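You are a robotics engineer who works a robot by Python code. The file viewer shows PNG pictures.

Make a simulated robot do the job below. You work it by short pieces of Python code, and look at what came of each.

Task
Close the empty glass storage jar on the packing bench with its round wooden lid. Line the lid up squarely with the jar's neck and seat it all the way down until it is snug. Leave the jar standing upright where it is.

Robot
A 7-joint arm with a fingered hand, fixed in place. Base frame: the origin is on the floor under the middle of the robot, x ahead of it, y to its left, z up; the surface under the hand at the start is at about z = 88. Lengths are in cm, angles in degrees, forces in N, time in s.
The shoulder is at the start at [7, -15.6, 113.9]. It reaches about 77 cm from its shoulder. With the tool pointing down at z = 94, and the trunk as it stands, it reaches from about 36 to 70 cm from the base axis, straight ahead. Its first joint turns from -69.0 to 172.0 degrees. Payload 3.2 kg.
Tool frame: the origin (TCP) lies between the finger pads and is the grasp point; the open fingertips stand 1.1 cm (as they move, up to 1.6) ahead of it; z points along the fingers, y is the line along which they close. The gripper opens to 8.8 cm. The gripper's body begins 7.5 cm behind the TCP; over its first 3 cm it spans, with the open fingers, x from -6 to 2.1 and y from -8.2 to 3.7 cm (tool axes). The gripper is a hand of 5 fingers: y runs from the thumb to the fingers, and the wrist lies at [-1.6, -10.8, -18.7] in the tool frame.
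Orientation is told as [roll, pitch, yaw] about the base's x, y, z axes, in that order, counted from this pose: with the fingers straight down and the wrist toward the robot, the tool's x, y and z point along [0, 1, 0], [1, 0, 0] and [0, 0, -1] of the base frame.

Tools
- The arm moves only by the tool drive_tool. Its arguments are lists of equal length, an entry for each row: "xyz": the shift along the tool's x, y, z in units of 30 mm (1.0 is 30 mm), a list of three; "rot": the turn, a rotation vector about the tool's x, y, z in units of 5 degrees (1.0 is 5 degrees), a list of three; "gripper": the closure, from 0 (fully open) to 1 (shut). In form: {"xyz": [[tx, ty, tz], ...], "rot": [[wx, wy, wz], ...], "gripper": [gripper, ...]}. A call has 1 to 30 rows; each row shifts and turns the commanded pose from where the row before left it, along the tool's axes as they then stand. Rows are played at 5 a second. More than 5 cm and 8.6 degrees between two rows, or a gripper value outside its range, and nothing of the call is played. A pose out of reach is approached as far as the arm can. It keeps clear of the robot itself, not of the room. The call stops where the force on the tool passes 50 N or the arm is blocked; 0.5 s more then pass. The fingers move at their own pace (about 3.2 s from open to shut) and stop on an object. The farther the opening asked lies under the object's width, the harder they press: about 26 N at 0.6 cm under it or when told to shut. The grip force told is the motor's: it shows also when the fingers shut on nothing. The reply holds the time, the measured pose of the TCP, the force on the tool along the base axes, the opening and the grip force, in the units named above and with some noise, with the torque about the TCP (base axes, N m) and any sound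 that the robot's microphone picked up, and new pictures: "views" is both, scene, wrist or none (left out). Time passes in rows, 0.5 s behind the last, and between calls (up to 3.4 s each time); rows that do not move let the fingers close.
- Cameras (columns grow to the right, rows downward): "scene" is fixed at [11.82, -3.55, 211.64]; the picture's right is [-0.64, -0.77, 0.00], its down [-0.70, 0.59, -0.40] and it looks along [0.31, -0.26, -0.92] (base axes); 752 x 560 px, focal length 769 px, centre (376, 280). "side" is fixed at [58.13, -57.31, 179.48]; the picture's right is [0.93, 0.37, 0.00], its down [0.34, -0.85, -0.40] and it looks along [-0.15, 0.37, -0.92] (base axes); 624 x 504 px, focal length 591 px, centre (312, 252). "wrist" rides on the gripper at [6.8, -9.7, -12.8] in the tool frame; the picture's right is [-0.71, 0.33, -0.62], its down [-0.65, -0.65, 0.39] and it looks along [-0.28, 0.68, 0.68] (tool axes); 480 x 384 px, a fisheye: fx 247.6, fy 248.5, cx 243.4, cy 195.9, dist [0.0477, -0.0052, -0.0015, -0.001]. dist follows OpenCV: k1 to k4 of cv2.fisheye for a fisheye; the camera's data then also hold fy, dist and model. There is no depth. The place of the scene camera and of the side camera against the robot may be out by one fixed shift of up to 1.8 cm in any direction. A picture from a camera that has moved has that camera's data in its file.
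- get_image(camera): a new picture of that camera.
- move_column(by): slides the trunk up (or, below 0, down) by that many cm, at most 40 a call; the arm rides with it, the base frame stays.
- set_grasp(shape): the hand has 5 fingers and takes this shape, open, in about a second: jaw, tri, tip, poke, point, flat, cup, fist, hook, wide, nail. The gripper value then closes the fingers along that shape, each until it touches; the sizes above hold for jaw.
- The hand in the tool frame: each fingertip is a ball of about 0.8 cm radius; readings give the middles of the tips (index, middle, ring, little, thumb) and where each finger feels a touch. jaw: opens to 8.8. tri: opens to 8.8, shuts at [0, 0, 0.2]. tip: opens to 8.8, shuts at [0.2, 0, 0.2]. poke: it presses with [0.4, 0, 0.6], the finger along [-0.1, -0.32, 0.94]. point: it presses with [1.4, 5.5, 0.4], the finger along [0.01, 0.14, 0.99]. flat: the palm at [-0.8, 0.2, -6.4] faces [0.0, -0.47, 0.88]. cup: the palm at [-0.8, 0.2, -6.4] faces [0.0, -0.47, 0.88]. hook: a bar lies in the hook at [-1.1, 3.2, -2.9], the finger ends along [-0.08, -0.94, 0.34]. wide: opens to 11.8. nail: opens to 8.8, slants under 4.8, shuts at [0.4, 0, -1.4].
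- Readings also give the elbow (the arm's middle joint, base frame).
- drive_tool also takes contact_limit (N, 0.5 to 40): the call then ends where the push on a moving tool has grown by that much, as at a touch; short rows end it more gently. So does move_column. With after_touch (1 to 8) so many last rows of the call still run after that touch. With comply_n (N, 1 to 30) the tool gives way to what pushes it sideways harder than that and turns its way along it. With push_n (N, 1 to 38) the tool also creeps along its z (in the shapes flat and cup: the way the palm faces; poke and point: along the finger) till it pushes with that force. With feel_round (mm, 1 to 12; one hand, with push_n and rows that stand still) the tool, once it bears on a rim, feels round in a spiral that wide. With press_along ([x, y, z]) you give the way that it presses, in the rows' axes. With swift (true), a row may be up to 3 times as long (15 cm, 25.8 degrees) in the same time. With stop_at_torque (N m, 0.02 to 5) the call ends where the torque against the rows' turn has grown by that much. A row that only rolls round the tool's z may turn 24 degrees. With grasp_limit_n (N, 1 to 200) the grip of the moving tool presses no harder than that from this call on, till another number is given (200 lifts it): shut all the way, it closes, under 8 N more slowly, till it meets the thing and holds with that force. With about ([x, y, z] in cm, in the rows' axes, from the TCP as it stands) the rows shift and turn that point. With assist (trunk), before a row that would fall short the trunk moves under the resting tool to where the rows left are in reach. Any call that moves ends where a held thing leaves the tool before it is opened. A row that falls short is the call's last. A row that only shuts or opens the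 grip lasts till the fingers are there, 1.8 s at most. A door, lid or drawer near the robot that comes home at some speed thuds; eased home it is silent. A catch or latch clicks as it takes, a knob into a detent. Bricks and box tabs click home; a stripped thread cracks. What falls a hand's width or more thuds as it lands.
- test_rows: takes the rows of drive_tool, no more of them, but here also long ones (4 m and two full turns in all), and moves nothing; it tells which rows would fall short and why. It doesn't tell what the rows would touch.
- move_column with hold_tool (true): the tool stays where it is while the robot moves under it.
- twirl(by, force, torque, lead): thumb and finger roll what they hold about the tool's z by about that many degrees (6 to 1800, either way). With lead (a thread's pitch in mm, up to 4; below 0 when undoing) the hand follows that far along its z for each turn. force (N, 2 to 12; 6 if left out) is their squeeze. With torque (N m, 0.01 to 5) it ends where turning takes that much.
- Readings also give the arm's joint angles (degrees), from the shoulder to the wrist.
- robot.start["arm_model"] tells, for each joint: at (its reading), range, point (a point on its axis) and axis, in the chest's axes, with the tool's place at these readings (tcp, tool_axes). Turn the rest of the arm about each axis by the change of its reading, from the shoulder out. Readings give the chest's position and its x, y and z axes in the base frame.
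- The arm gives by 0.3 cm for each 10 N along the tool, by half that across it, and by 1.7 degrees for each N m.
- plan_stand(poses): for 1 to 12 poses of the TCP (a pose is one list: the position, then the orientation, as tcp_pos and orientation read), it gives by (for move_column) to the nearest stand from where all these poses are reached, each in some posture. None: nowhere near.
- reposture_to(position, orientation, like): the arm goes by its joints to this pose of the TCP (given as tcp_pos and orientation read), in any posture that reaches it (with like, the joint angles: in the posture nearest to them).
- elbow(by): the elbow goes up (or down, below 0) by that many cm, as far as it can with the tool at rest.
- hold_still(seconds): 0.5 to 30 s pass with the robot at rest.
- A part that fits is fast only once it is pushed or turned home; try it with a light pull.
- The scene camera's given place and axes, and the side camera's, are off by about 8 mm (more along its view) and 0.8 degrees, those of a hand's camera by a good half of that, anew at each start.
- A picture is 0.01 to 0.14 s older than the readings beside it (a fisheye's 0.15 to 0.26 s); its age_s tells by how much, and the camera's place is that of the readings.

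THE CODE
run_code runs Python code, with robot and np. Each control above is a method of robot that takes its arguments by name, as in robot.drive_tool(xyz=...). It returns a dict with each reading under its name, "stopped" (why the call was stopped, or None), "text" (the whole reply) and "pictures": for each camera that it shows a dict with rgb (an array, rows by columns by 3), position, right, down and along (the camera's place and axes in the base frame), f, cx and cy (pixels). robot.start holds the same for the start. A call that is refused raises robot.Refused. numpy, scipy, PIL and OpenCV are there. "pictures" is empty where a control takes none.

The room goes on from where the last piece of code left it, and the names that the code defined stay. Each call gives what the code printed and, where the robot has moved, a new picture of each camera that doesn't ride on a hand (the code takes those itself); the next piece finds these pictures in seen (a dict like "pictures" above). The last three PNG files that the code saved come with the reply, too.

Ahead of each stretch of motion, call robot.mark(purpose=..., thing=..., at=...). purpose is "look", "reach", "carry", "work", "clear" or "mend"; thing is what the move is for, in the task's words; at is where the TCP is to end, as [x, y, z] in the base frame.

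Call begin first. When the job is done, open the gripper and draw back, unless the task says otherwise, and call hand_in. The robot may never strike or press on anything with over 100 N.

Request:
begin()

```text
The code runs in /workdir/runs/start0.
t: 0.0
tcp_pos: [32.2, -43.94, 116.5]
orientation: [0.1, 0.0, 0.1]
wrist_force: [0.4, -0.2, -0.3]
torque: [0.0, 0.01, 0.05]
gripper_width: 8.77
grasp_force: 0.0
shape: jaw
fingertips: [[0.9, 4.98, 0.01], [-0.93, 5.21, 0.29], [-2.84, 5.12, -0.05], [-4.53, 4.66, -2.04], [-0.02, -5.3, 0.22]]
joint angles: [143.8, -7.8, -91.7, 101.6, -107.1, 90.5, 85.8]
elbow: [21.68, -15.1, 134.21]
trunk travel left (down, up): [-76.4, 7.6]
chest position: [-0.05, -0.18, 113.8]
chest axes: [[1.0, 0.0004, -0.0003], [-0.0004, 1.0, 0.0015], [0.0003, -0.0015, 1.0]]
at 0 s; pictures: scene, side
```

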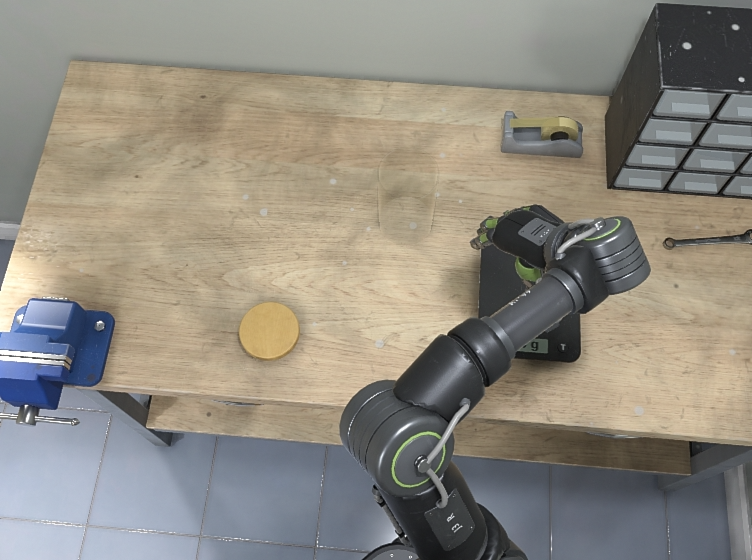

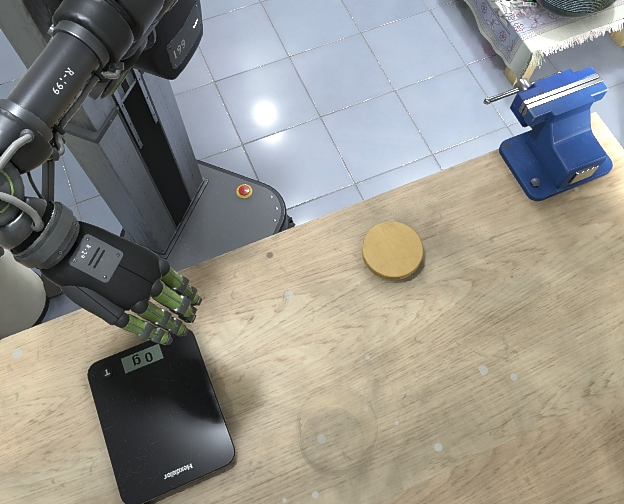

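```python
import numpy as np, cv2
from PIL import Image
print(robot.start.keys())
print(robot.start['arm_model'])
P=robot.start['pictures']
for k,v in P.items():
    print(k,{a:b for a,b in v.items() if a!='rgb'})
def crop(img,box,s,name,enh=False):
    c=img[box[1]:box[3],box[0]:box[2]]
    if enh:
        c=c.astype(float); lo,hi=np.percentile(c,1,axis=(0,1)),np.percentile(c,99,axis=(0,1)); c=np.clip((c-lo)/(hi-lo)*255,0,255)
    c=cv2.resize(c.astype(np.uint8),None,fx=s,fy=s,interpolation=cv2.INTER_CUBIC)
    if name: Image.fromarray(c).save(name)
    return c
def avg(cam,n=12):
    L=[robot.get_image(camera=cam)['pictures'][cam] for i in range(n)]
    d=dict(L[-1]); d['rgb']=np.mean([l['rgb'].astype(float) for l in L],axis=0)
    return d
S0=avg('scene');D0=avg('side');W0=avg('wrist')
print({a:b for a,b in W0.items() if a!='rgb'})
crop(S0['rgb'],(350,130,470,260),7,'a.png',True)
crop(D0['rgb'],(275,365,405,495),7,'b.png',True)
crop(W0['rgb'],(0,0,480,384),2,'c.png')
```

```text
dict_keys(['stopped', 'text', 't', 'tcp_pos', 'orientation', 'wrist_force', 'torque', 'gripper_width', 'grasp_force', 'shape', 'fingertips', 'joint angles', 'elbow', 'trunk travel left (down, up)', 'chest position', 'chest axes', 'pictures', 'arm_model'])
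{'at': [143.77, -7.8, -91.73, 101.63, -107.07, 90.51, 85.8], 'range': [[-66.0, 170.0], [-23.0, 147.0], [-147.0, 147.0], [2.0, 144.0], [-164.0, 164.0], [-115.0, 115.0], [-172.0, 172.0]], 'point': [[6.97, -8.84, 0.04], [6.97, -15.4, 0.05], [11.33, -14.38, 6.01], [21.67, -14.78, 20.27], [22.7, -24.62, 22.21], [21.4, -45.14, 21.49], [24.71, -45.14, 17.09]], 'axis': [[0.0, -1.0, 0.0015], [0.8068, -0.0009, -0.5909], [0.5854, 0.1368, 0.7991], [0.8088, -0.0307, -0.5873], [-0.0633, -0.9974, -0.035], [0.7963, -0.0716, 0.6007], [0.6021, -0.0013, -0.7984]], 'slides': [False, False, False, False, False, False, False], 'tcp': [32.18, -43.55, 2.81], 'tool_axes': [[-0.0005, 1.0, -0.0021], [1.0, 0.0005, 0.0004], [0.0004, -0.0021, -1.0]]}
scene {'position': array([ 11.82,  -3.55, 211.64]), 'right': array([-0.6415, -0.7672,  0.    ]), 'down': array([-0.7021,  0.587 , -0.4031]), 'along': array([ 0.3092, -0.2586, -0.9152]), 'f': 769.3, 'cx': 376.0, 'cy': 280.0, 'age_s': 0.106}
wrist {'position': array([ 22.56, -37.16, 129.23]), 'right': array([ 0.3327, -0.7084,  0.6224]), 'down': array([-0.6532, -0.6492, -0.3897]), 'along': array([ 0.6801, -0.277 , -0.6787]), 'f': 247.6, 'cx': 243.4, 'cy': 195.9, 'fy': 248.5, 'dist': array([ 0.0477, -0.0052, -0.0015, -0.001 ]), 'model': 'fisheye', 'age_s': 0.236}
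side {'position': array([ 58.13, -57.31, 179.48]), 'right': array([0.9276, 0.3736, 0.    ]), 'down': array([ 0.3429, -0.8513, -0.3971]), 'along': array([-0.1483,  0.3683, -0.9178]), 'f': 590.8, 'cx': 312.0, 'cy': 252.0, 'age_s': 0.098}
{'position': array([ 22.56, -37.16, 129.23]), 'right': array([ 0.3327, -0.7084,  0.6224]), 'down': array([-0.6532, -0.6492, -0.3897]), 'along': array([ 0.6801, -0.277 , -0.6787]), 'f': 247.6, 'cx': 243.4, 'cy': 195.9, 'fy': 248.5, 'dist': array([ 0.0477, -0.0052, -0.0015, -0.001 ]), 'model': 'fisheye', 'age_s': 0.236}
at 0 s; pictures: a.png, b.png, c.png
```

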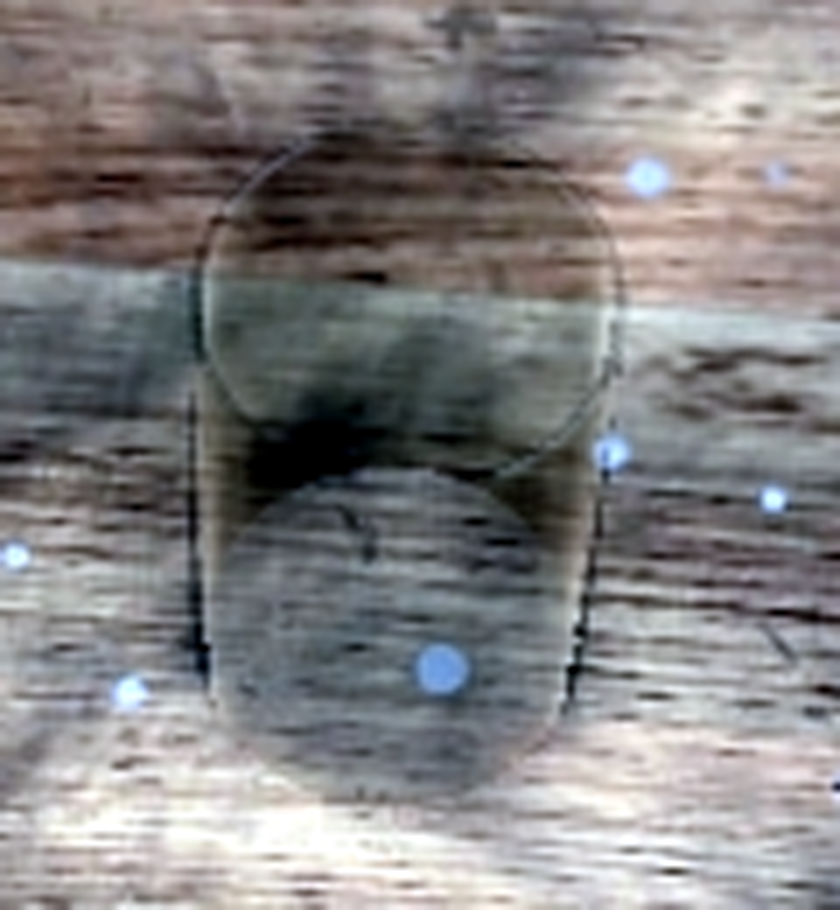

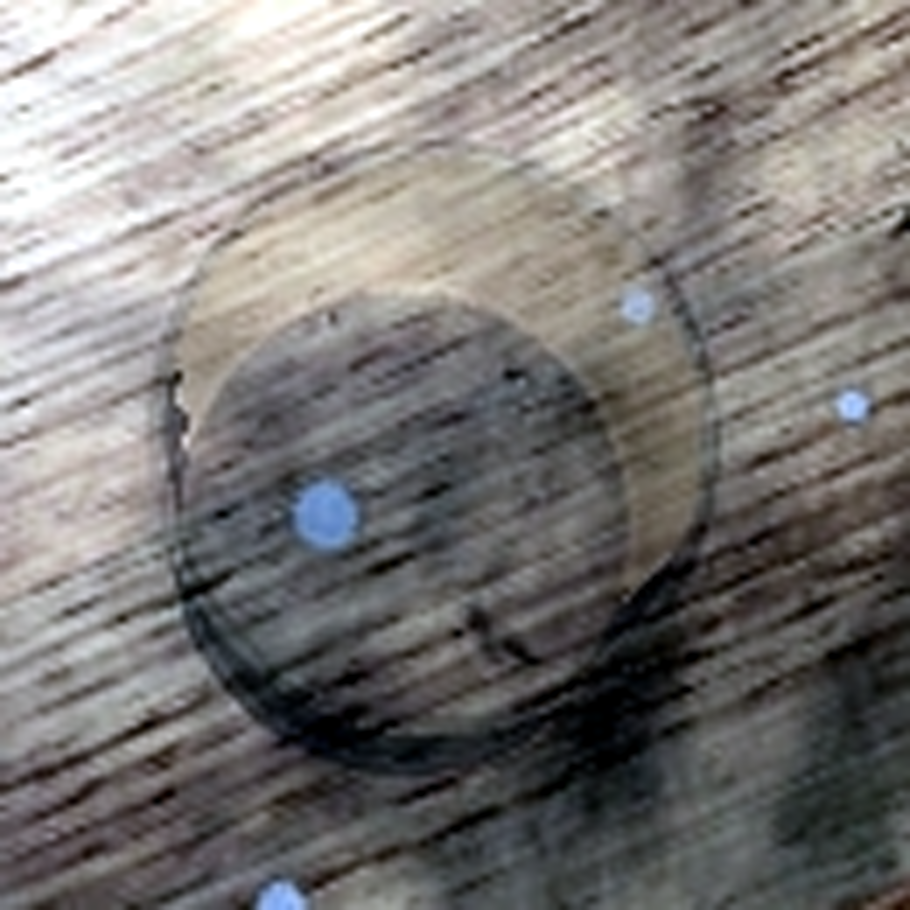

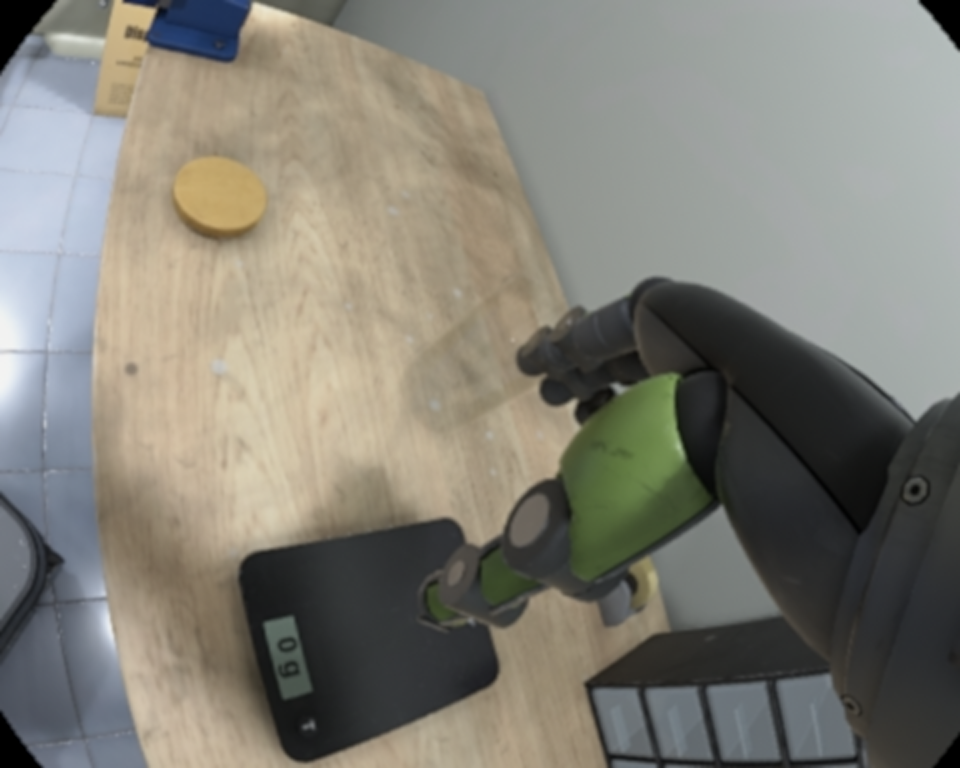

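```python
crop(S0['rgb'],(225,285,315,375),10,'a.png')
crop(D0['rgb'],(350,205,440,295),10,'b.png')
crop(W0['rgb'],(70,60,150,140),10,'c.png')
```

```text
at 0 s; pictures: a.png, b.png, c.png
```

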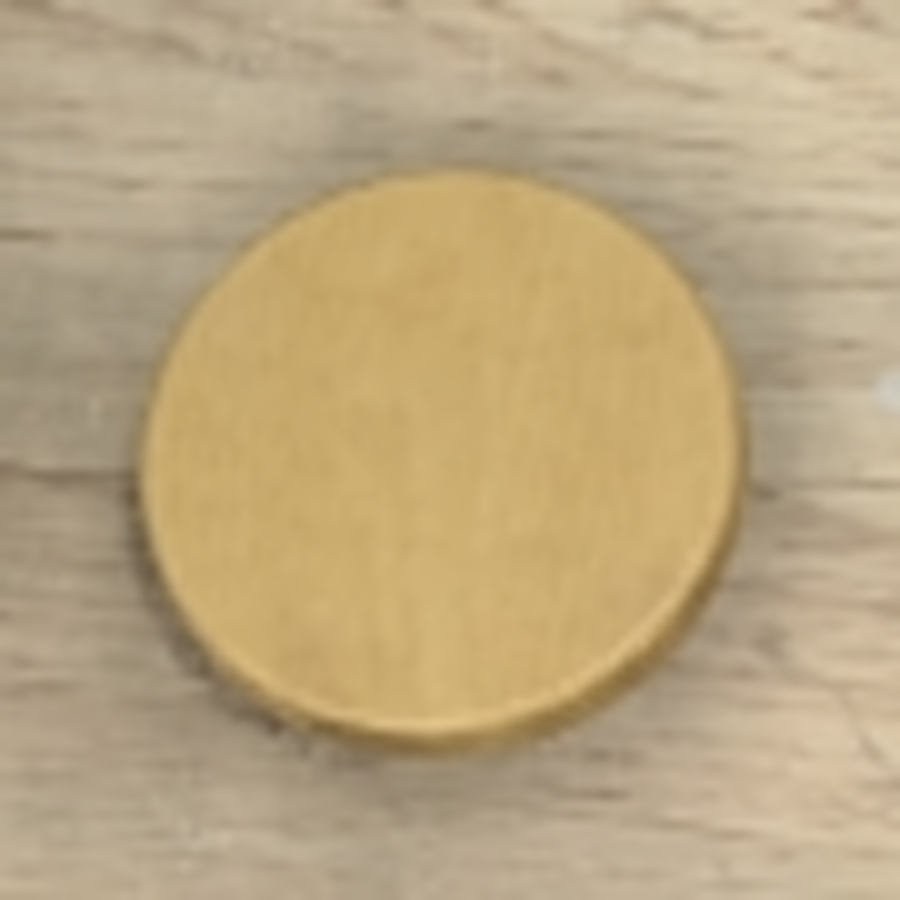

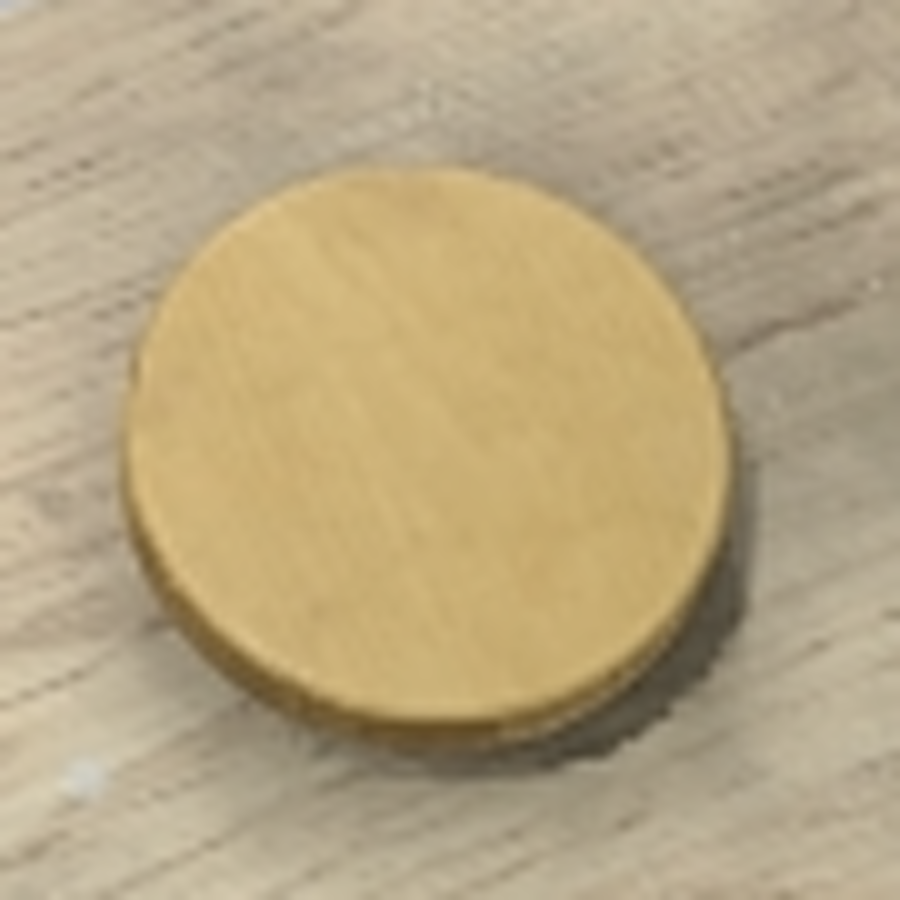

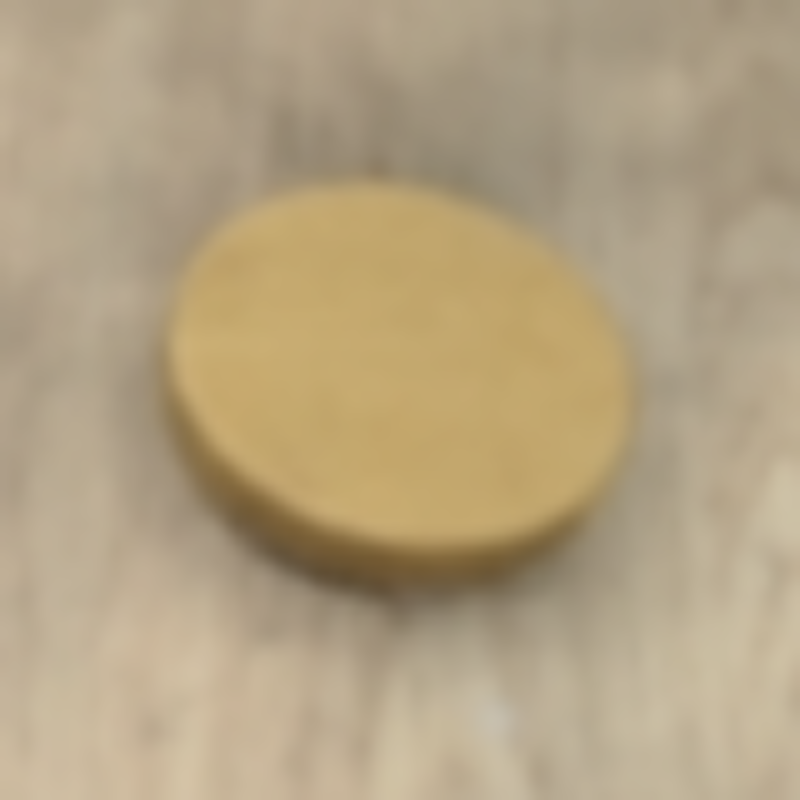

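```python
from scipy.spatial.transform import Rotation as Rot
from scipy.optimize import least_squares
def camR(c):
    R=np.array([c['right'],c['down'],c['along']],float); U,_,Vt=np.linalg.svd(R); return U@Vt
def proj(c,X):
    X=np.asarray(X,float); p=(X-c['position'])@camR(c).T
    if c.get('model')=='fisheye':
        r=np.hypot(p[...,0],p[...,1]); th=np.arctan2(r,p[...,2]); k=c['dist']
        td=th*(1+k[0]*th**2+k[1]*th**4+k[2]*th**6+k[3]*th**8)
        return np.stack([c['cx']+c['f']*td*p[...,0]/r,c['cy']+c['fy']*td*p[...,1]/r],-1)
    return np.stack([c['cx']+c['f']*p[...,0]/p[...,2],c['cy']+c['f']*p[...,1]/p[...,2]],-1)
def ray(c,uv):
    uv=np.asarray(uv,float)
    if c.get('model')=='fisheye':
        x=(uv[...,0]-c['cx'])/c['f'];y=(uv[...,1]-c['cy'])/c['fy'];td=np.hypot(x,y);th=td.copy();k=c['dist']
        for i in range(30): th=td/(1+k[0]*th**2+k[1]*th**4+k[2]*th**6+k[3]*th**8)
        d=np.stack([np.sin(th)*x/td,np.sin(th)*y/td,np.cos(th)],-1)
    else:
        d=np.stack([(uv[...,0]-c['cx'])/c['f'],(uv[...,1]-c['cy'])/c['f'],np.ones(uv.shape[:-1])],-1)
    d=d@camR(c); return d/np.linalg.norm(d,axis=-1,keepdims=True)
def onz(c,uv,z):
    d=ray(c,uv); return c['position']+d*((z-c['position'][2])/d[...,2])[...,None]
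def tri(obs):
    A=np.zeros((3,3));b=np.zeros(3)
    for c,uv in obs:
        d=ray(c,uv);M=np.eye(3)-np.outer(d,d);A+=M;b+=M@c['position']
    X=np.linalg.solve(A,b); return X,[np.round(proj(c,X)-uv,1) for c,uv in obs]
print('lid',tri([(S0,(268.5,329.7)),(D0,(392.5,249))]))
print('lid',tri([(S0,(268.5,329.7)),(D0,(392.5,249)),(W0,(109.7,96))]))
print('rim',tri([(S0,(408.5,173.5)),(D0,(338.5,430.5))]))
print('spot',tri([(S0,(412.6,225)),(D0,(321,438))]))
def rect(c,z,x0=15,x1=85,y0=-60,y1=20,s=12):
    xs=np.arange(x1,x0,-1/s);ys=np.arange(y1,y0,-1/s)
    Y,X=np.meshgrid(ys,xs);uv=proj(c,np.stack([X,Y,np.full_like(X,z)],-1)).astype(np.float32)
    return cv2.remap(c['rgb'].astype(np.float32),uv[...,0],uv[...,1],cv2.INTER_CUBIC)
for c,n in ((S0,'a'),(D0,'b'),(W0,'c')):
    r=rect(c,88); Image.fromarray(np.clip((r-100)*2,0,255).astype(np.uint8)).save(n+'.png')
```

```text
lid (array([ 55.95595394, -17.75235794,  94.01657193]), [array([0.3, 0.1]), array([ 0.3, -0.1])])
lid (array([ 55.94188445, -17.47749798,  92.23471165]), [array([0.4, 4.9]), array([-0.6,  2.9]), array([ 2.5, -2.7])])
rim (array([ 57.8217489 , -48.53235334, 107.63692594]), [array([-0.7, -0.2]), array([-1. ,  0.3])])
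spot (array([ 55.88693854, -48.58351396,  93.07068079]), [array([-0.5, -0.1]), array([-0.6,  0.2])])
at 0 s; pictures: a.png, b.png, c.png
```

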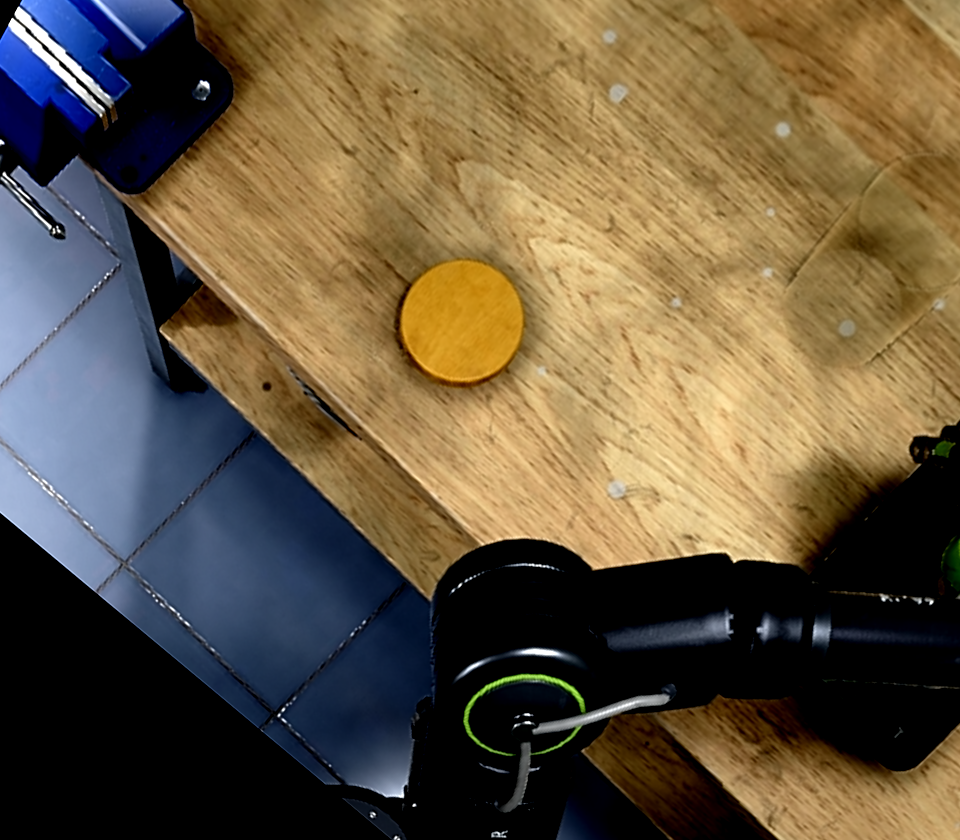

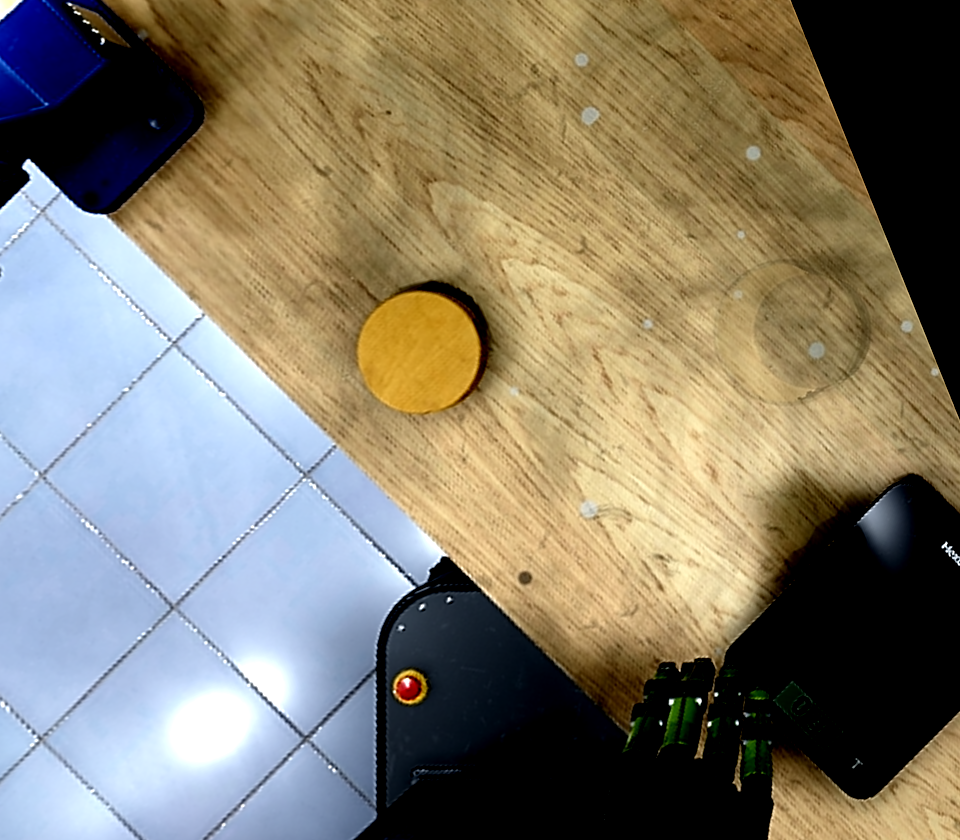

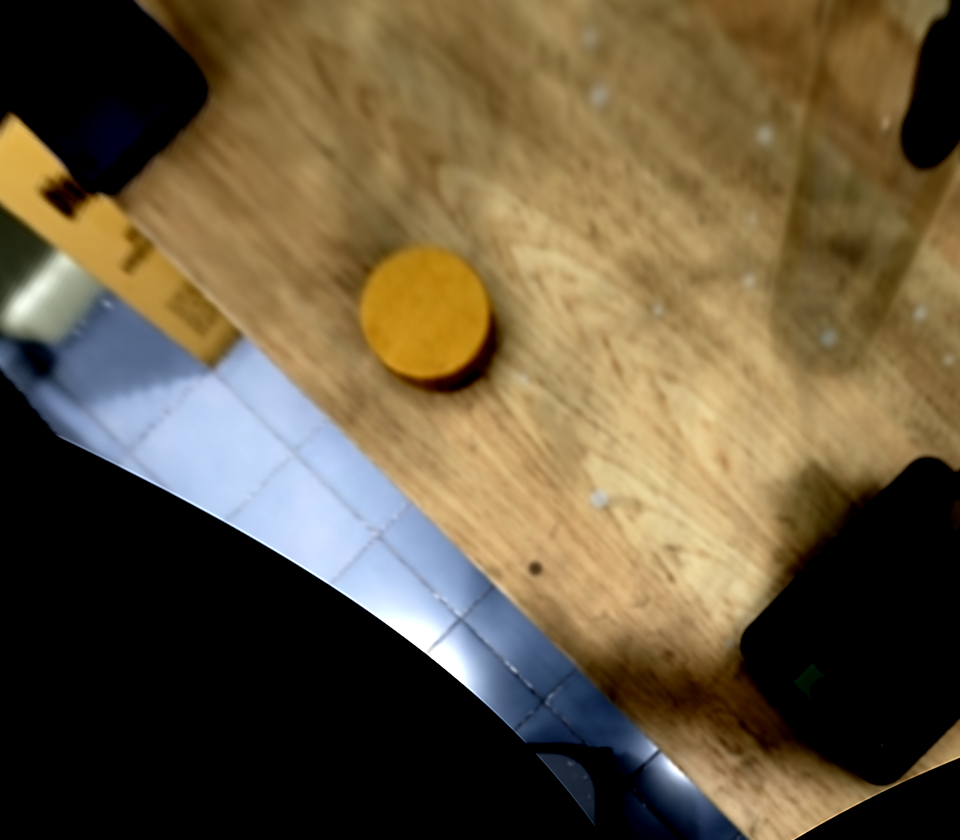

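```python
def r2w(p,z=88): return np.array([85-p[1]/12,20-p[0]/12,z])
spots={
'a':[(609,37),(581,60),(590,38)],
'b':[(618,93),(589,116),(599,96)],
'c':[(783,130),(753,153),(764,134)],
'd':[(770,212),(740,234),None],
'e':[(767,273),(738,295),(749,280)],
'f':[(676,302),(647,324),(657,310)],
'g':[(846,328),(816,350),(828,338)],
'h':[(541,371),(514,391),(523,380)],
'i':[(616,489),(588,510),(598,498)],
'j':[None,(525,578),(535,568)],
'k':[(938,305),(906,326),(920,313)],
'l':[None,None,(949,360)],
}
def refine(c,X,dark=False,R=1.2):
    s=20;g=np.arange(-2,2.001,1/s);dX,dY=np.meshgrid(g,g,indexing='ij')
    X=X.copy()
    for it in range(3):
        uv=proj(c,np.stack([X[0]+dX,X[1]+dY,np.full_like(dX,X[2])],-1)).astype(np.float32)
        p=cv2.remap(c['rgb'].astype(np.float32),uv[...,0],uv[...,1],cv2.INTER_CUBIC)
        f=-p.sum(-1) if dark else p[...,2]-0.75*p[...,0]
        rr=np.hypot(dX,dY);f=f-np.median(f[rr>1.2]);m=f[rr<R].max();w=np.clip(f-0.45*m,0,None)*(rr<R)
        X[0]+=(w*dX).sum()/w.sum();X[1]+=(w*dY).sum()/w.sum()
    return proj(c,X),m
obs=[] # (view,name,uv)
views={'S':S0,'D':D0,'W0':W0}
for n,L in spots.items():
    for vn,p in zip(('S','D','W0'),L):
        if p is None: continue
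        uv,m=refine(views[vn],r2w(p),n=='j'); obs.append((vn,n,uv)); print(n,vn,np.round(uv,2),np.round(uv-proj(views[vn],r2w(p)),2),round(m,1))
def toolR(o):
    R0=np.array([[0,1,0],[1,0,0],[0,0,-1.]]).T
    return Rot.from_euler('xyz',o,degrees=True).as_matrix()@R0
def adj(c,p):
    # p: shift in camera axes (3), rotvec in camera axes deg (3)
    R=camR(c);d=dict(c);d['position']=c['position']+p[:3]@R
    R2=Rot.from_rotvec(np.radians(p[3:6])).as_matrix().T@R
    d['right'],d['down'],d['along']=R2; return d
def BA(zprior=(88,1.0),extra=None):
    names=sorted({o[1] for o in obs})
    def unpack(x):
        V={}
        for k,c in views.items():
            if k=='S': V[k]=adj(c,x[0:6]);V[k]['position']=V[k]['position']+x[18:21]
            elif k=='D': V[k]=adj(c,x[6:12]);V[k]['position']=V[k]['position']+x[18:21]
            else: V[k]=adj(c,x[12:18])
        return V,{n:np.array([x[22+2*i],x[23+2*i],x[21]]) for i,n in enumerate(names)}
    def res(x):
        V,X=unpack(x)
        r=[(proj(V[v],X[n])-uv)/0.35 for v,n,uv in obs]
        sg=np.array([.5,.5,.9,.5,.5,.5])
        r+=[x[0:6]/sg,x[6:12]/sg,x[12:18]/(sg*.55),x[18:21]/0.9,[(x[21]-zprior[0])/zprior[1]]]
        if extra: r+=extra(V,x)
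        return np.concatenate(r)
    x=np.zeros(22+2*len(names));x[21]=88
    for i,n in enumerate(names):
        o=[o for o in obs if o[1]==n][-1]; x[22+2*i:24+2*i]=onz(views[o[0]],o[2],88)[:2]
    s=least_squares(res,x,loss='soft_l1',f_scale=2);C=np.linalg.inv(s.jac.T@s.jac)
    V,X=unpack(s.x)
    print('cost',s.cost,'params',np.round(s.x[:22],2),'\nsd',np.round(np.sqrt(np.diag(C))[:26],2))
    return V,X,s.x
V,X,xx=BA()
print('lid',tri([(V['S'],(268.5,329.7)),(V['D'],(392.5,249)),(V['W0'],(109.7,96))]))
print('rim',tri([(V['S'],(408.5,173.5)),(V['D'],(338.5,430.5))]))
V2,X2,_=BA((88,10))
```

```text
a S [245.18 196.47] [-0.12 -0.32] 32.5
a D [513.33 376.53] [0.35 0.2 ] 32.9
a W0 [202.4   96.75] [ 0.15 -0.09] 13.3
b S [263.31 211.51] [-0.35 -0.06] 34.7
b D [482.96 369.53] [0.42 0.45] 34.1
b W0 [196.09 104.98] [ 0.09 -0.16] 20.5
c S [332.62 180.91] [-0.37 -0.17] 35.4
c D [437.75 446.88] [0.21 0.01] 34.7
c W0 [228.36 146.06] [0.07 0.26] 19.5
d S [351.57 208.93] [-0.1  -0.15] 25.2
d D [396.37 422.51] [-0.15  0.3 ] 29.7
e S [368.02 228.37] [-0.33 -0.42] 30.4
e D [365.67 408.27] [0.66 0.07] 18.8
e W0 [204.4  169.28] [0.05 0.  ] 16.9
f S [344.13 262.47] [-0.01  0.04] 30.7
f D [367.13 356.76] [0.15 0.35] 31.2
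f W0 [173.83 152.7 ] [0.2  0.18] 17.1
g S [412.55 225.14] [ 0.12 -0.18] 23.4
g D [321.09 438.04] [0.02 0.1 ] 27.4
g W0 [216.88 201.81] [ 0.03 -0.28] 22.8
h S [314.06 323.71] [-0.1  -0.22] 28.6
h D [358.05 282.23] [ 0.13 -0.15] 29.1
h W0 [119.01 131.4 ] [ 0.16 -0.36] 17.1
i S [379.12 343.18] [ 0.12 -0.31] 36.5
i D [288.65 294.45] [0.62 0.52] 35.9
i W0 [109.28 182.89] [0.29 0.36] 35.7
j D [269.28 254.67] [ 0.15 -0.  ] 196.5
j W0 [ 65.19 184.14] [-0.07  0.14] 161.0
k S [437.15 194.18] [ 0.18 -0.48] 30.0
k D [314.69 494.32] [-0.09  0.32] 33.3
k W0 [244.45 217.18] [-0.01  0.03] 20.0
l W0 [246.18 235.61] [-0.11 -0.31] 14.5
cost 5.2156205250457965 params [ 1.500e-01  2.700e-01  1.500e-01 -5.400e-01 -3.200e-01  1.600e-01
  1.000e-01  1.200e-01 -4.600e-01 -3.200e-01  1.300e-01 -1.000e-02
 -1.000e-02 -4.000e-02  6.000e-02 -4.100e-01 -2.200e-01 -1.600e-01
 -3.600e-01 -2.800e-01 -2.300e-01  8.836e+01] 
sd [0.45 0.49 0.76 0.26 0.24 0.24 0.45 0.46 0.62 0.34 0.3  0.26 0.26 0.27
 0.44 0.22 0.24 0.2  0.57 0.57 0.75 0.58 0.72 0.42 0.68 0.41]
lid (array([ 56.0539712 , -17.04052383,  90.39144163]), [array([-0.1,  0.1]), array([-0.1,  0. ]), array([ 0.1, -0. ])])
rim (array([ 58.0061117 , -48.86650006, 103.80690512]), [array([-0.4, -0.1]), array([-0.5,  0.2])])
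cost 5.123131524029579 params [ 1.600e-01  2.600e-01  2.500e-01 -5.300e-01 -3.100e-01  1.500e-01
  9.000e-02  9.000e-02 -4.400e-01 -3.000e-01  1.200e-01 -1.000e-02
  1.000e-02 -5.000e-02  0.000e+00 -4.100e-01 -2.100e-01 -1.600e-01
 -4.000e-01 -2.800e-01 -2.800e-01  8.853e+01] 
sd [0.45 0.49 0.8  0.27 0.24 0.24 0.45 0.47 0.62 0.35 0.3  0.26 0.27 0.27
 0.46 0.22 0.24 0.2  0.58 0.57 0.76 0.69 0.81 0.42 0.76 0.41]
at 0 s; pictures: none, as the robot has not moved
```

```python
np.set_printoptions(suppress=True,precision=2)
def samp(c,Xs):
    uv=proj(c,Xs).astype(np.float32); return cv2.remap(c['rgb'].astype(np.float32),uv[...,0],uv[...,1],cv2.INTER_CUBIC)
def rectc(c,C,h=7,s=50):
    g=np.arange(h,-h,-1/s);dY,dX=np.meshgrid(g,g)
    return samp(c,np.stack([C[0]+dX,C[1]+dY,np.full_like(dX,C[2])],-1))
def enh(c):
    lo,hi=np.percentile(c,1,axis=(0,1)),np.percentile(c,99,axis=(0,1)); return np.clip((c-lo)/(hi-lo)*255,0,255).astype(np.uint8)
def circ(C,r,n=90):
    a=np.linspace(0,2*np.pi,n,endpoint=False);return np.array(C)+r*np.stack([np.cos(a),np.sin(a),0*a],-1)
# hand-picked edge points from the enlarged crops
def cp(pts,box,s): return (np.array(pts,float)+0.5)/s-0.5+np.array(box[:2])
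lidS=cp([(140,480),(175,340),(270,225),(450,170),(600,205),(700,305),(738,440),(705,575),(600,680),(440,735),(290,700),(180,610)],(225,285),10)
lidD=cp([(127,430),(165,290),(270,197),(410,163),(570,200),(685,310),(730,460),(690,600),(580,690),(440,720),(280,680),(170,575)],(350,205),10)
lidW=cp([(168,340),(205,245),(290,193),(380,182),(500,212),(595,290),(637,400),(595,490),(500,540),(420,547),(300,512),(205,430)],(70,60),10)
def fitc(L,x0):
    def res(x): return np.concatenate([np.linalg.norm(onz(c,p,x[2])[:,:2]-x[:2],axis=1)-x[3] for c,p in L])
    s=least_squares(res,x0);return s.x,np.round(s.fun,2)
print(fitc([(V['S'],lidS),(V['D'],lidD),(V['W0'],lidW)],[56,-17,90,5]))
rimS=cp([(200,300),(212,225),(260,170),(305,140),(560,178),(600,225),(622,300),(605,385),(560,440),(510,472),(240,415)],(350,130),7)
rimD=cp([(165,400),(185,300),(230,230),(320,165),(430,143),(560,180),(660,270),(703,350),(718,450),(700,550),(620,660),(175,530)],(275,365),7)
print(fitc([(V['S'],rimS),(V['D'],rimD)],[58,-49,104,5]))
baseS=cp([(235,530),(300,487),(390,465),(480,487),(545,535),(220,715),(300,785),(390,805),(480,785),(550,725)],(350,130),7)
baseD=cp([(190,440),(230,360),(300,307),(390,290),(480,305),(560,360),(610,430),(630,520),(620,590)],(275,365),7)
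print(fitc([(V['S'],baseS),(V['D'],baseD)],[58,-49,89,5]))
crop(W0['rgb'],(190,120,300,230),8,'c.png')
im=W0['rgb'][120:230,190:300]; Image.fromarray(cv2.resize(np.clip((im-np.array([135,120,95]))*4,0,255).astype(np.uint8),None,fx=8,fy=8,interpolation=cv2.INTER_CUBIC)).save('c.png')
```

```text
(array([ 56.  , -17.09,  90.78,   4.98]), array([-0.  , -0.08,  0.  , -0.07, -0.05, -0.09, -0.03,  0.06,  0.  ,
        0.04, -0.04,  0.04, -0.05, -0.  , -0.  ,  0.01,  0.05, -0.04,
       -0.03,  0.03, -0.01, -0.01,  0.03, -0.01,  0.  , -0.08, -0.05,
        0.03,  0.13,  0.06,  0.05, -0.02,  0.02,  0.09,  0.05, -0.04]))
(array([ 57.67, -48.49, 104.82,   4.9 ]), array([-0.14,  0.04, -0.  ,  0.05, -0.04, -0.01, -0.01,  0.04,  0.04,
        0.05, -0.05, -0.14,  0.01,  0.06,  0.07,  0.04, -0.04, -0.05,
        0.01,  0.03,  0.07,  0.02, -0.05]))
(array([ 57.62, -48.55,  88.62,   4.87]), array([ 0.12, -0.02,  0.04,  0.  ,  0.05,  0.1 ,  0.06,  0.03, -0.01,
       -0.07, -0.09,  0.06,  0.06, -0.06, -0.05, -0.07, -0.02, -0.04,
       -0.11]))
at 0 s; pictures: c.png
```

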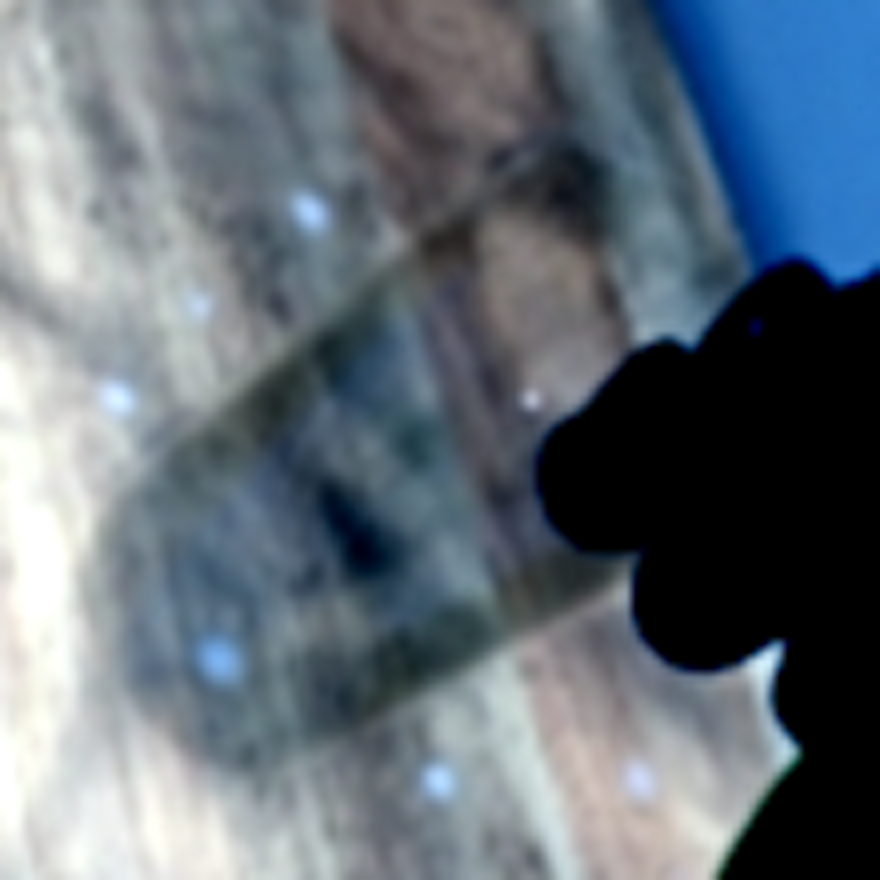

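```python
last=robot.start
def pose(r=None):
    r=r or last; return np.array(r['tcp_pos'],float),toolR(r['orientation'])
def rows(poses,g,start=None):
    p,R=start or pose();xyz=[];rot=[]
    for q,Q in poses:
        xyz.append((R.T@(np.array(q)-p)/3).tolist());rot.append((Rot.from_matrix(R.T@Q).as_rotvec(degrees=True)/5).tolist());p,R=np.array(q,float),Q
    return dict(xyz=xyz,rot=rot,gripper=list(g) if np.ndim(g) else [g]*len(xyz))
for y1,y2 in ((0,0),(0,-30),(20,0),(30,0),(40,10),(-20,-30)):
    R1=toolR([0,0,y1]);R2=toolR([0,0,y2])
    t=robot.test_rows(**rows([((56,-17,98),R1),((56,-17,89.6),R1),((56,-25,110),R1),((57.7,-48.5,111),R2),((57.7,-48.5,104),R2)],0))
    print(y1,y2,t['text'])
print(t.keys())
```

```text
0 0 every row is in reach
fingertips at the last pose, as now bent (base frame): [[62.7, -47.5, 104.2], [62.9, -49.4, 103.8], [62.8, -51.2, 104.2], [62.4, -52.9, 106.1], [52.4, -48.4, 103.9]]
0 -30 every row is in reach
fingertips at the last pose, as now bent (base frame): [[62.5, -50.1, 104.2], [61.7, -51.9, 103.8], [60.7, -53.4, 104.2], [59.5, -54.6, 106.1], [53.1, -45.7, 103.8]]
20 0 every row is in reach
fingertips at the last pose, as now bent (base frame): [[62.7, -47.5, 104.2], [62.9, -49.4, 103.8], [62.8, -51.2, 104.2], [62.4, -52.9, 106.1], [52.4, -48.4, 103.9]]
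30 0 every row is in reach
fingertips at the last pose, as now bent (base frame): [[62.7, -47.5, 104.2], [62.9, -49.4, 103.8], [62.8, -51.2, 104.2], [62.4, -52.9, 106.1], [52.4, -48.4, 103.9]]
40 10 would fall short: row 4 (row 4: the arm is stretched; short by 2.3 cm and 3.0 degrees; another posture of the arm reaches the last pose; with assist the robot looks for a place from which the rows are in reach)
fingertips at the last pose, as now bent (base frame): [[62.5, -46.6, 104.2], [63.0, -48.5, 103.8], [63.2, -50.3, 104.2], [63.1, -52.0, 106.1], [52.5, -49.3, 103.9]]
-20 -30 would fall short: row 1, 2, 3 (row 1: the arm would meet the robot's body; short by 22.2 cm and 11.0 degrees; another posture of the arm reaches the last pose; with assist the robot looks for a place from which the rows are in reach)
fingertips at the last pose, as now bent (base frame): [[62.5, -50.1, 104.2], [61.7, -51.9, 103.8], [60.7, -53.4, 104.2], [59.5, -54.6, 106.1], [53.1, -45.7, 103.8]]
dict_keys(['stopped', 'text', 'would fall short', 'fingertips at the last pose, as now bent (base frame)', 'pictures'])
at 0 s; pictures: scene, side
```

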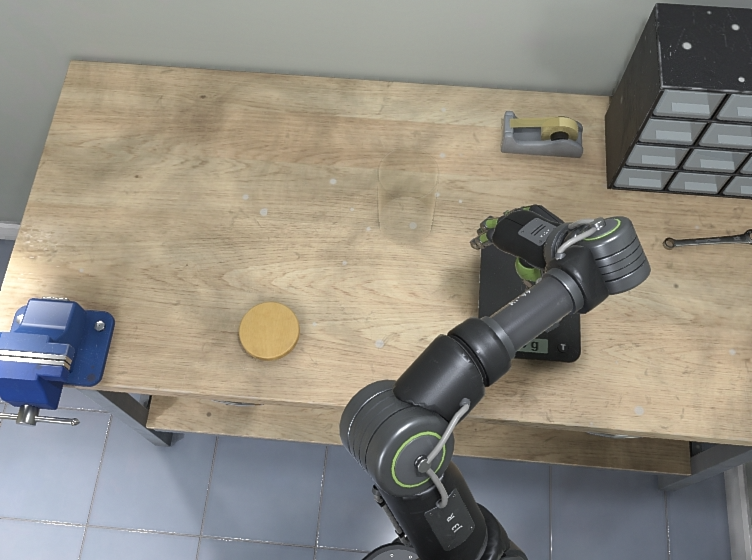

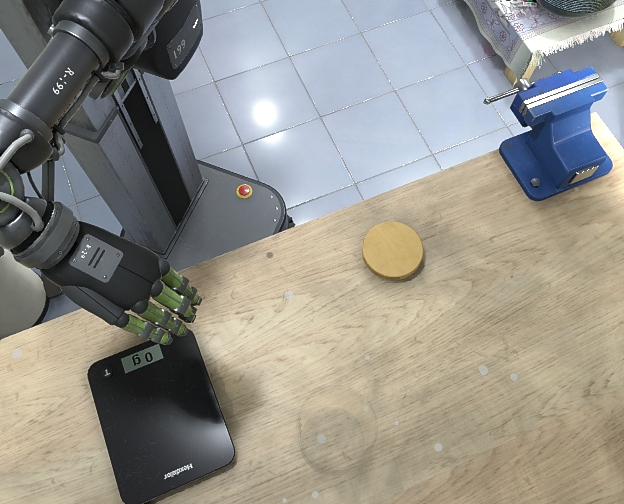

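```python
from scipy.spatial.transform import Slerp
def line(p1,R1,n,start=None,ease=True):
    p0,R0=start or pose();sl=Slerp([0,1],Rot.from_matrix([R0,R1]));out=[]
    for i in range(1,n+1):
        t=i/n;s=(1-np.cos(np.pi*t))/2 if ease else t
        out.append((p0+(np.array(p1)-p0)*s,sl(min(s,1)).as_matrix()))
    return out
def go(poses,g,**k):
    global last
    last=robot.drive_tool(**rows(poses,g),**k);print(last['text']);return last
Rg=toolR([0,0,20])
lidC=np.array([56.0,-17.09,90.7])
tgt=lidC+Rg@np.array([0.45,0,0]);tgt[2]=95.5
print(robot.test_rows(**rows(line(tgt,Rg,16),0))['text'])
t=robot.test_rows(**rows(line(tgt,Rg,16),0))
if 'every row' in t['text']:
    robot.mark(purpose='reach',thing='round wooden lid',at=[tgt[0],tgt[1],89.8])
    last=robot.set_grasp(shape='wide');print(last['text'])
    go(line(tgt,Rg,16),0)
    W1=avg('wrist');S1=avg('scene');D1=avg('side');r1=last
    crop(W1['rgb'],(0,0,480,384),2,'c.png')
```

```text
every row is in reach
fingertips at the last pose, as now bent (base frame): [[60.3, -14.0, 95.6], [61.1, -15.7, 95.2], [61.6, -17.5, 95.6], [61.8, -19.2, 97.5], [50.9, -18.4, 95.3]]
t: 0.9
tcp_pos: [32.2, -43.93, 116.53]
orientation: [0.1, 0.0, 0.0]
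wrist_force: [-0.7, -0.3, 0.1]
torque: [0.0, -0.01, -0.01]
gripper_width: 11.71
grasp_force: 0.1
shape: wide
fingertips: [[0.88, 6.52, -1.07], [-1.0, 6.54, -0.49], [-2.9, 6.24, -0.94], [-4.83, 5.66, -2.6], [0.04, -6.74, -0.42]]
joint angles: [143.8, -7.8, -91.7, 101.6, -107.1, 90.6, 85.9]
elbow: [21.68, -15.1, 134.21]
trunk travel left (down, up): [-76.4, 7.6]
chest position: [-0.05, -0.18, 113.8]
chest axes: [[1.0, -0.0001, -0.0003], [0.0001, 1.0, 0.0015], [0.0003, -0.0015, 1.0]]
t: 5.7
tcp_pos: [55.81, -16.63, 95.58]
orientation: [-0.1, 0.0, 20.2]
wrist_force: [0.4, -1.0, 0.2]
torque: [0.0, 0.02, -0.03]
gripper_width: 11.76
grasp_force: 0.0
shape: wide
fingertips: [[0.88, 6.52, -1.07], [-0.85, 6.64, -0.53], [-2.86, 6.63, -0.97], [-4.93, 5.86, -2.83], [0.04, -6.74, -0.42]]
joint angles: [144.2, -9.7, -17.6, 100.6, -103.4, 32.6, 93.0]
elbow: [23.35, -12.13, 132.24]
joints allow a turn about the tool's z of: [10.0, -90.0]
trunk travel left (down, up): [-76.4, 7.6]
chest position: [0.04, -0.1, 113.9]
chest axes: [[1.0, 0.0, -0.0008], [0.0, 1.0, 0.0009], [0.0008, -0.0009, 1.0]]
at 6 s; pictures: scene, side, c.png
```

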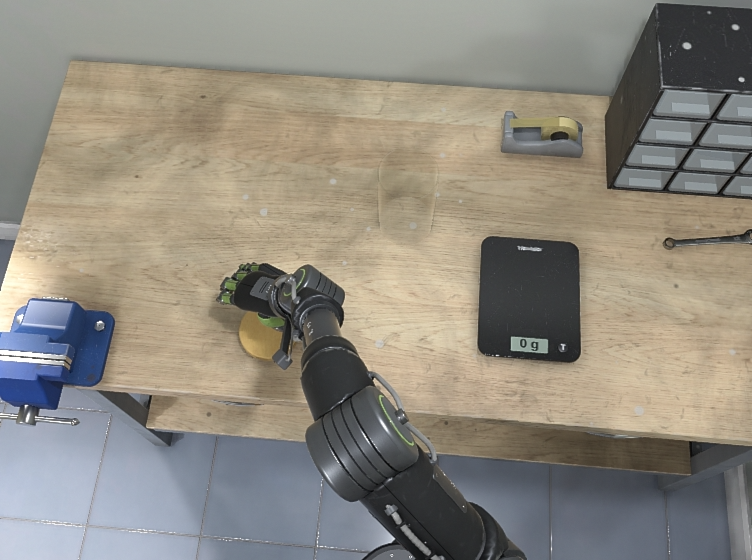

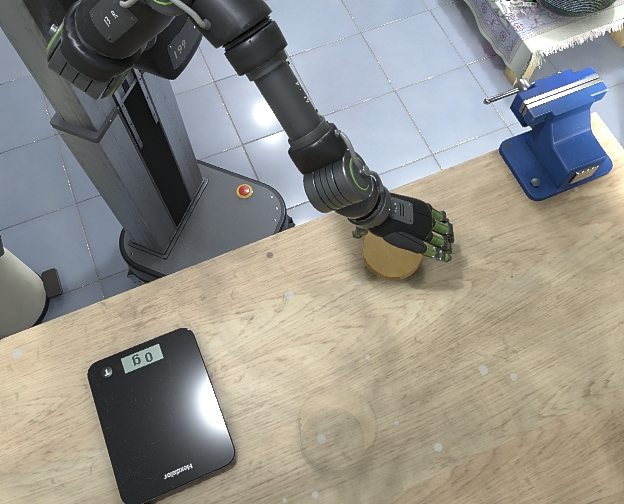

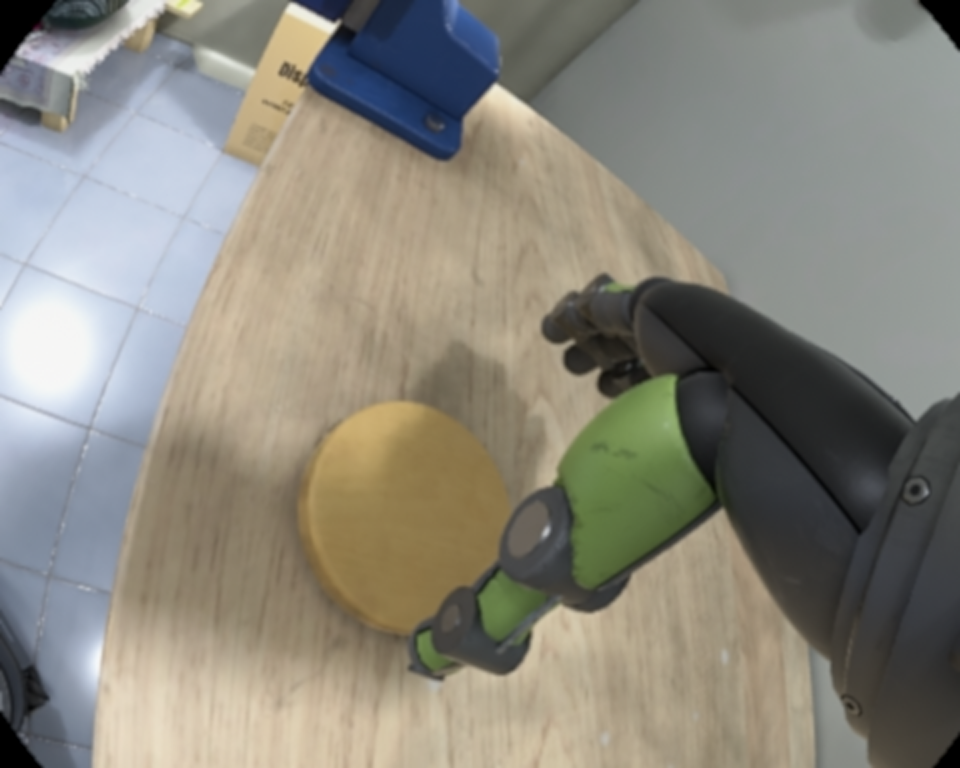

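```python
def overlay(c,box,s,name,circs=(),balls=(),e=False):
    im=crop(c['rgb'],box,s,None,e).copy()
    f=lambda uv:tuple(int(round(v)) for v in (np.array(uv)-box[:2]+0.5)*s-0.5)
    for C,r,col in circs:
        for uv in proj(c,circ(C,r,60)): cv2.circle(im,f(uv),1,col,-1)
    for B in balls:
        uv=proj(c,B);rad=0.8/np.linalg.norm(B-c['position'])*c['f']*s
        cv2.circle(im,f(uv),int(rad),(255,0,255),1)
    Image.fromarray(im).save(name)
def tips(r):
    p,R=pose(r);return p+np.array(r['fingertips'])@R.T
W1a=adj(W1,xx[12:18])
overlay(W1a,(130,130,330,350),5,'a.png',[((56,-17.09,90.78),4.98,(255,0,0))],tips(r1))
crop(W1['rgb'],(135,185,275,345),6,'b.png',True)
r=rect(W1a,88.36); Image.fromarray(np.clip((r-100)*2,0,255).astype(np.uint8)).save('c.png')
print({n:(np.round([(20-v[1])*12,(85-v[0])*12])) for n,v in X.items()})
```

```text
{'a': array([593.,  57.]), 'b': array([602., 113.]), 'c': array([764., 150.]), 'd': array([752., 232.]), 'e': array([749., 291.]), 'f': array([659., 321.]), 'g': array([827., 347.]), 'h': array([526., 388.]), 'i': array([601., 505.]), 'j': array([538., 574.]), 'k': array([918., 324.]), 'l': array([945., 369.])}
at 6 s; pictures: a.png, b.png, c.png
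```

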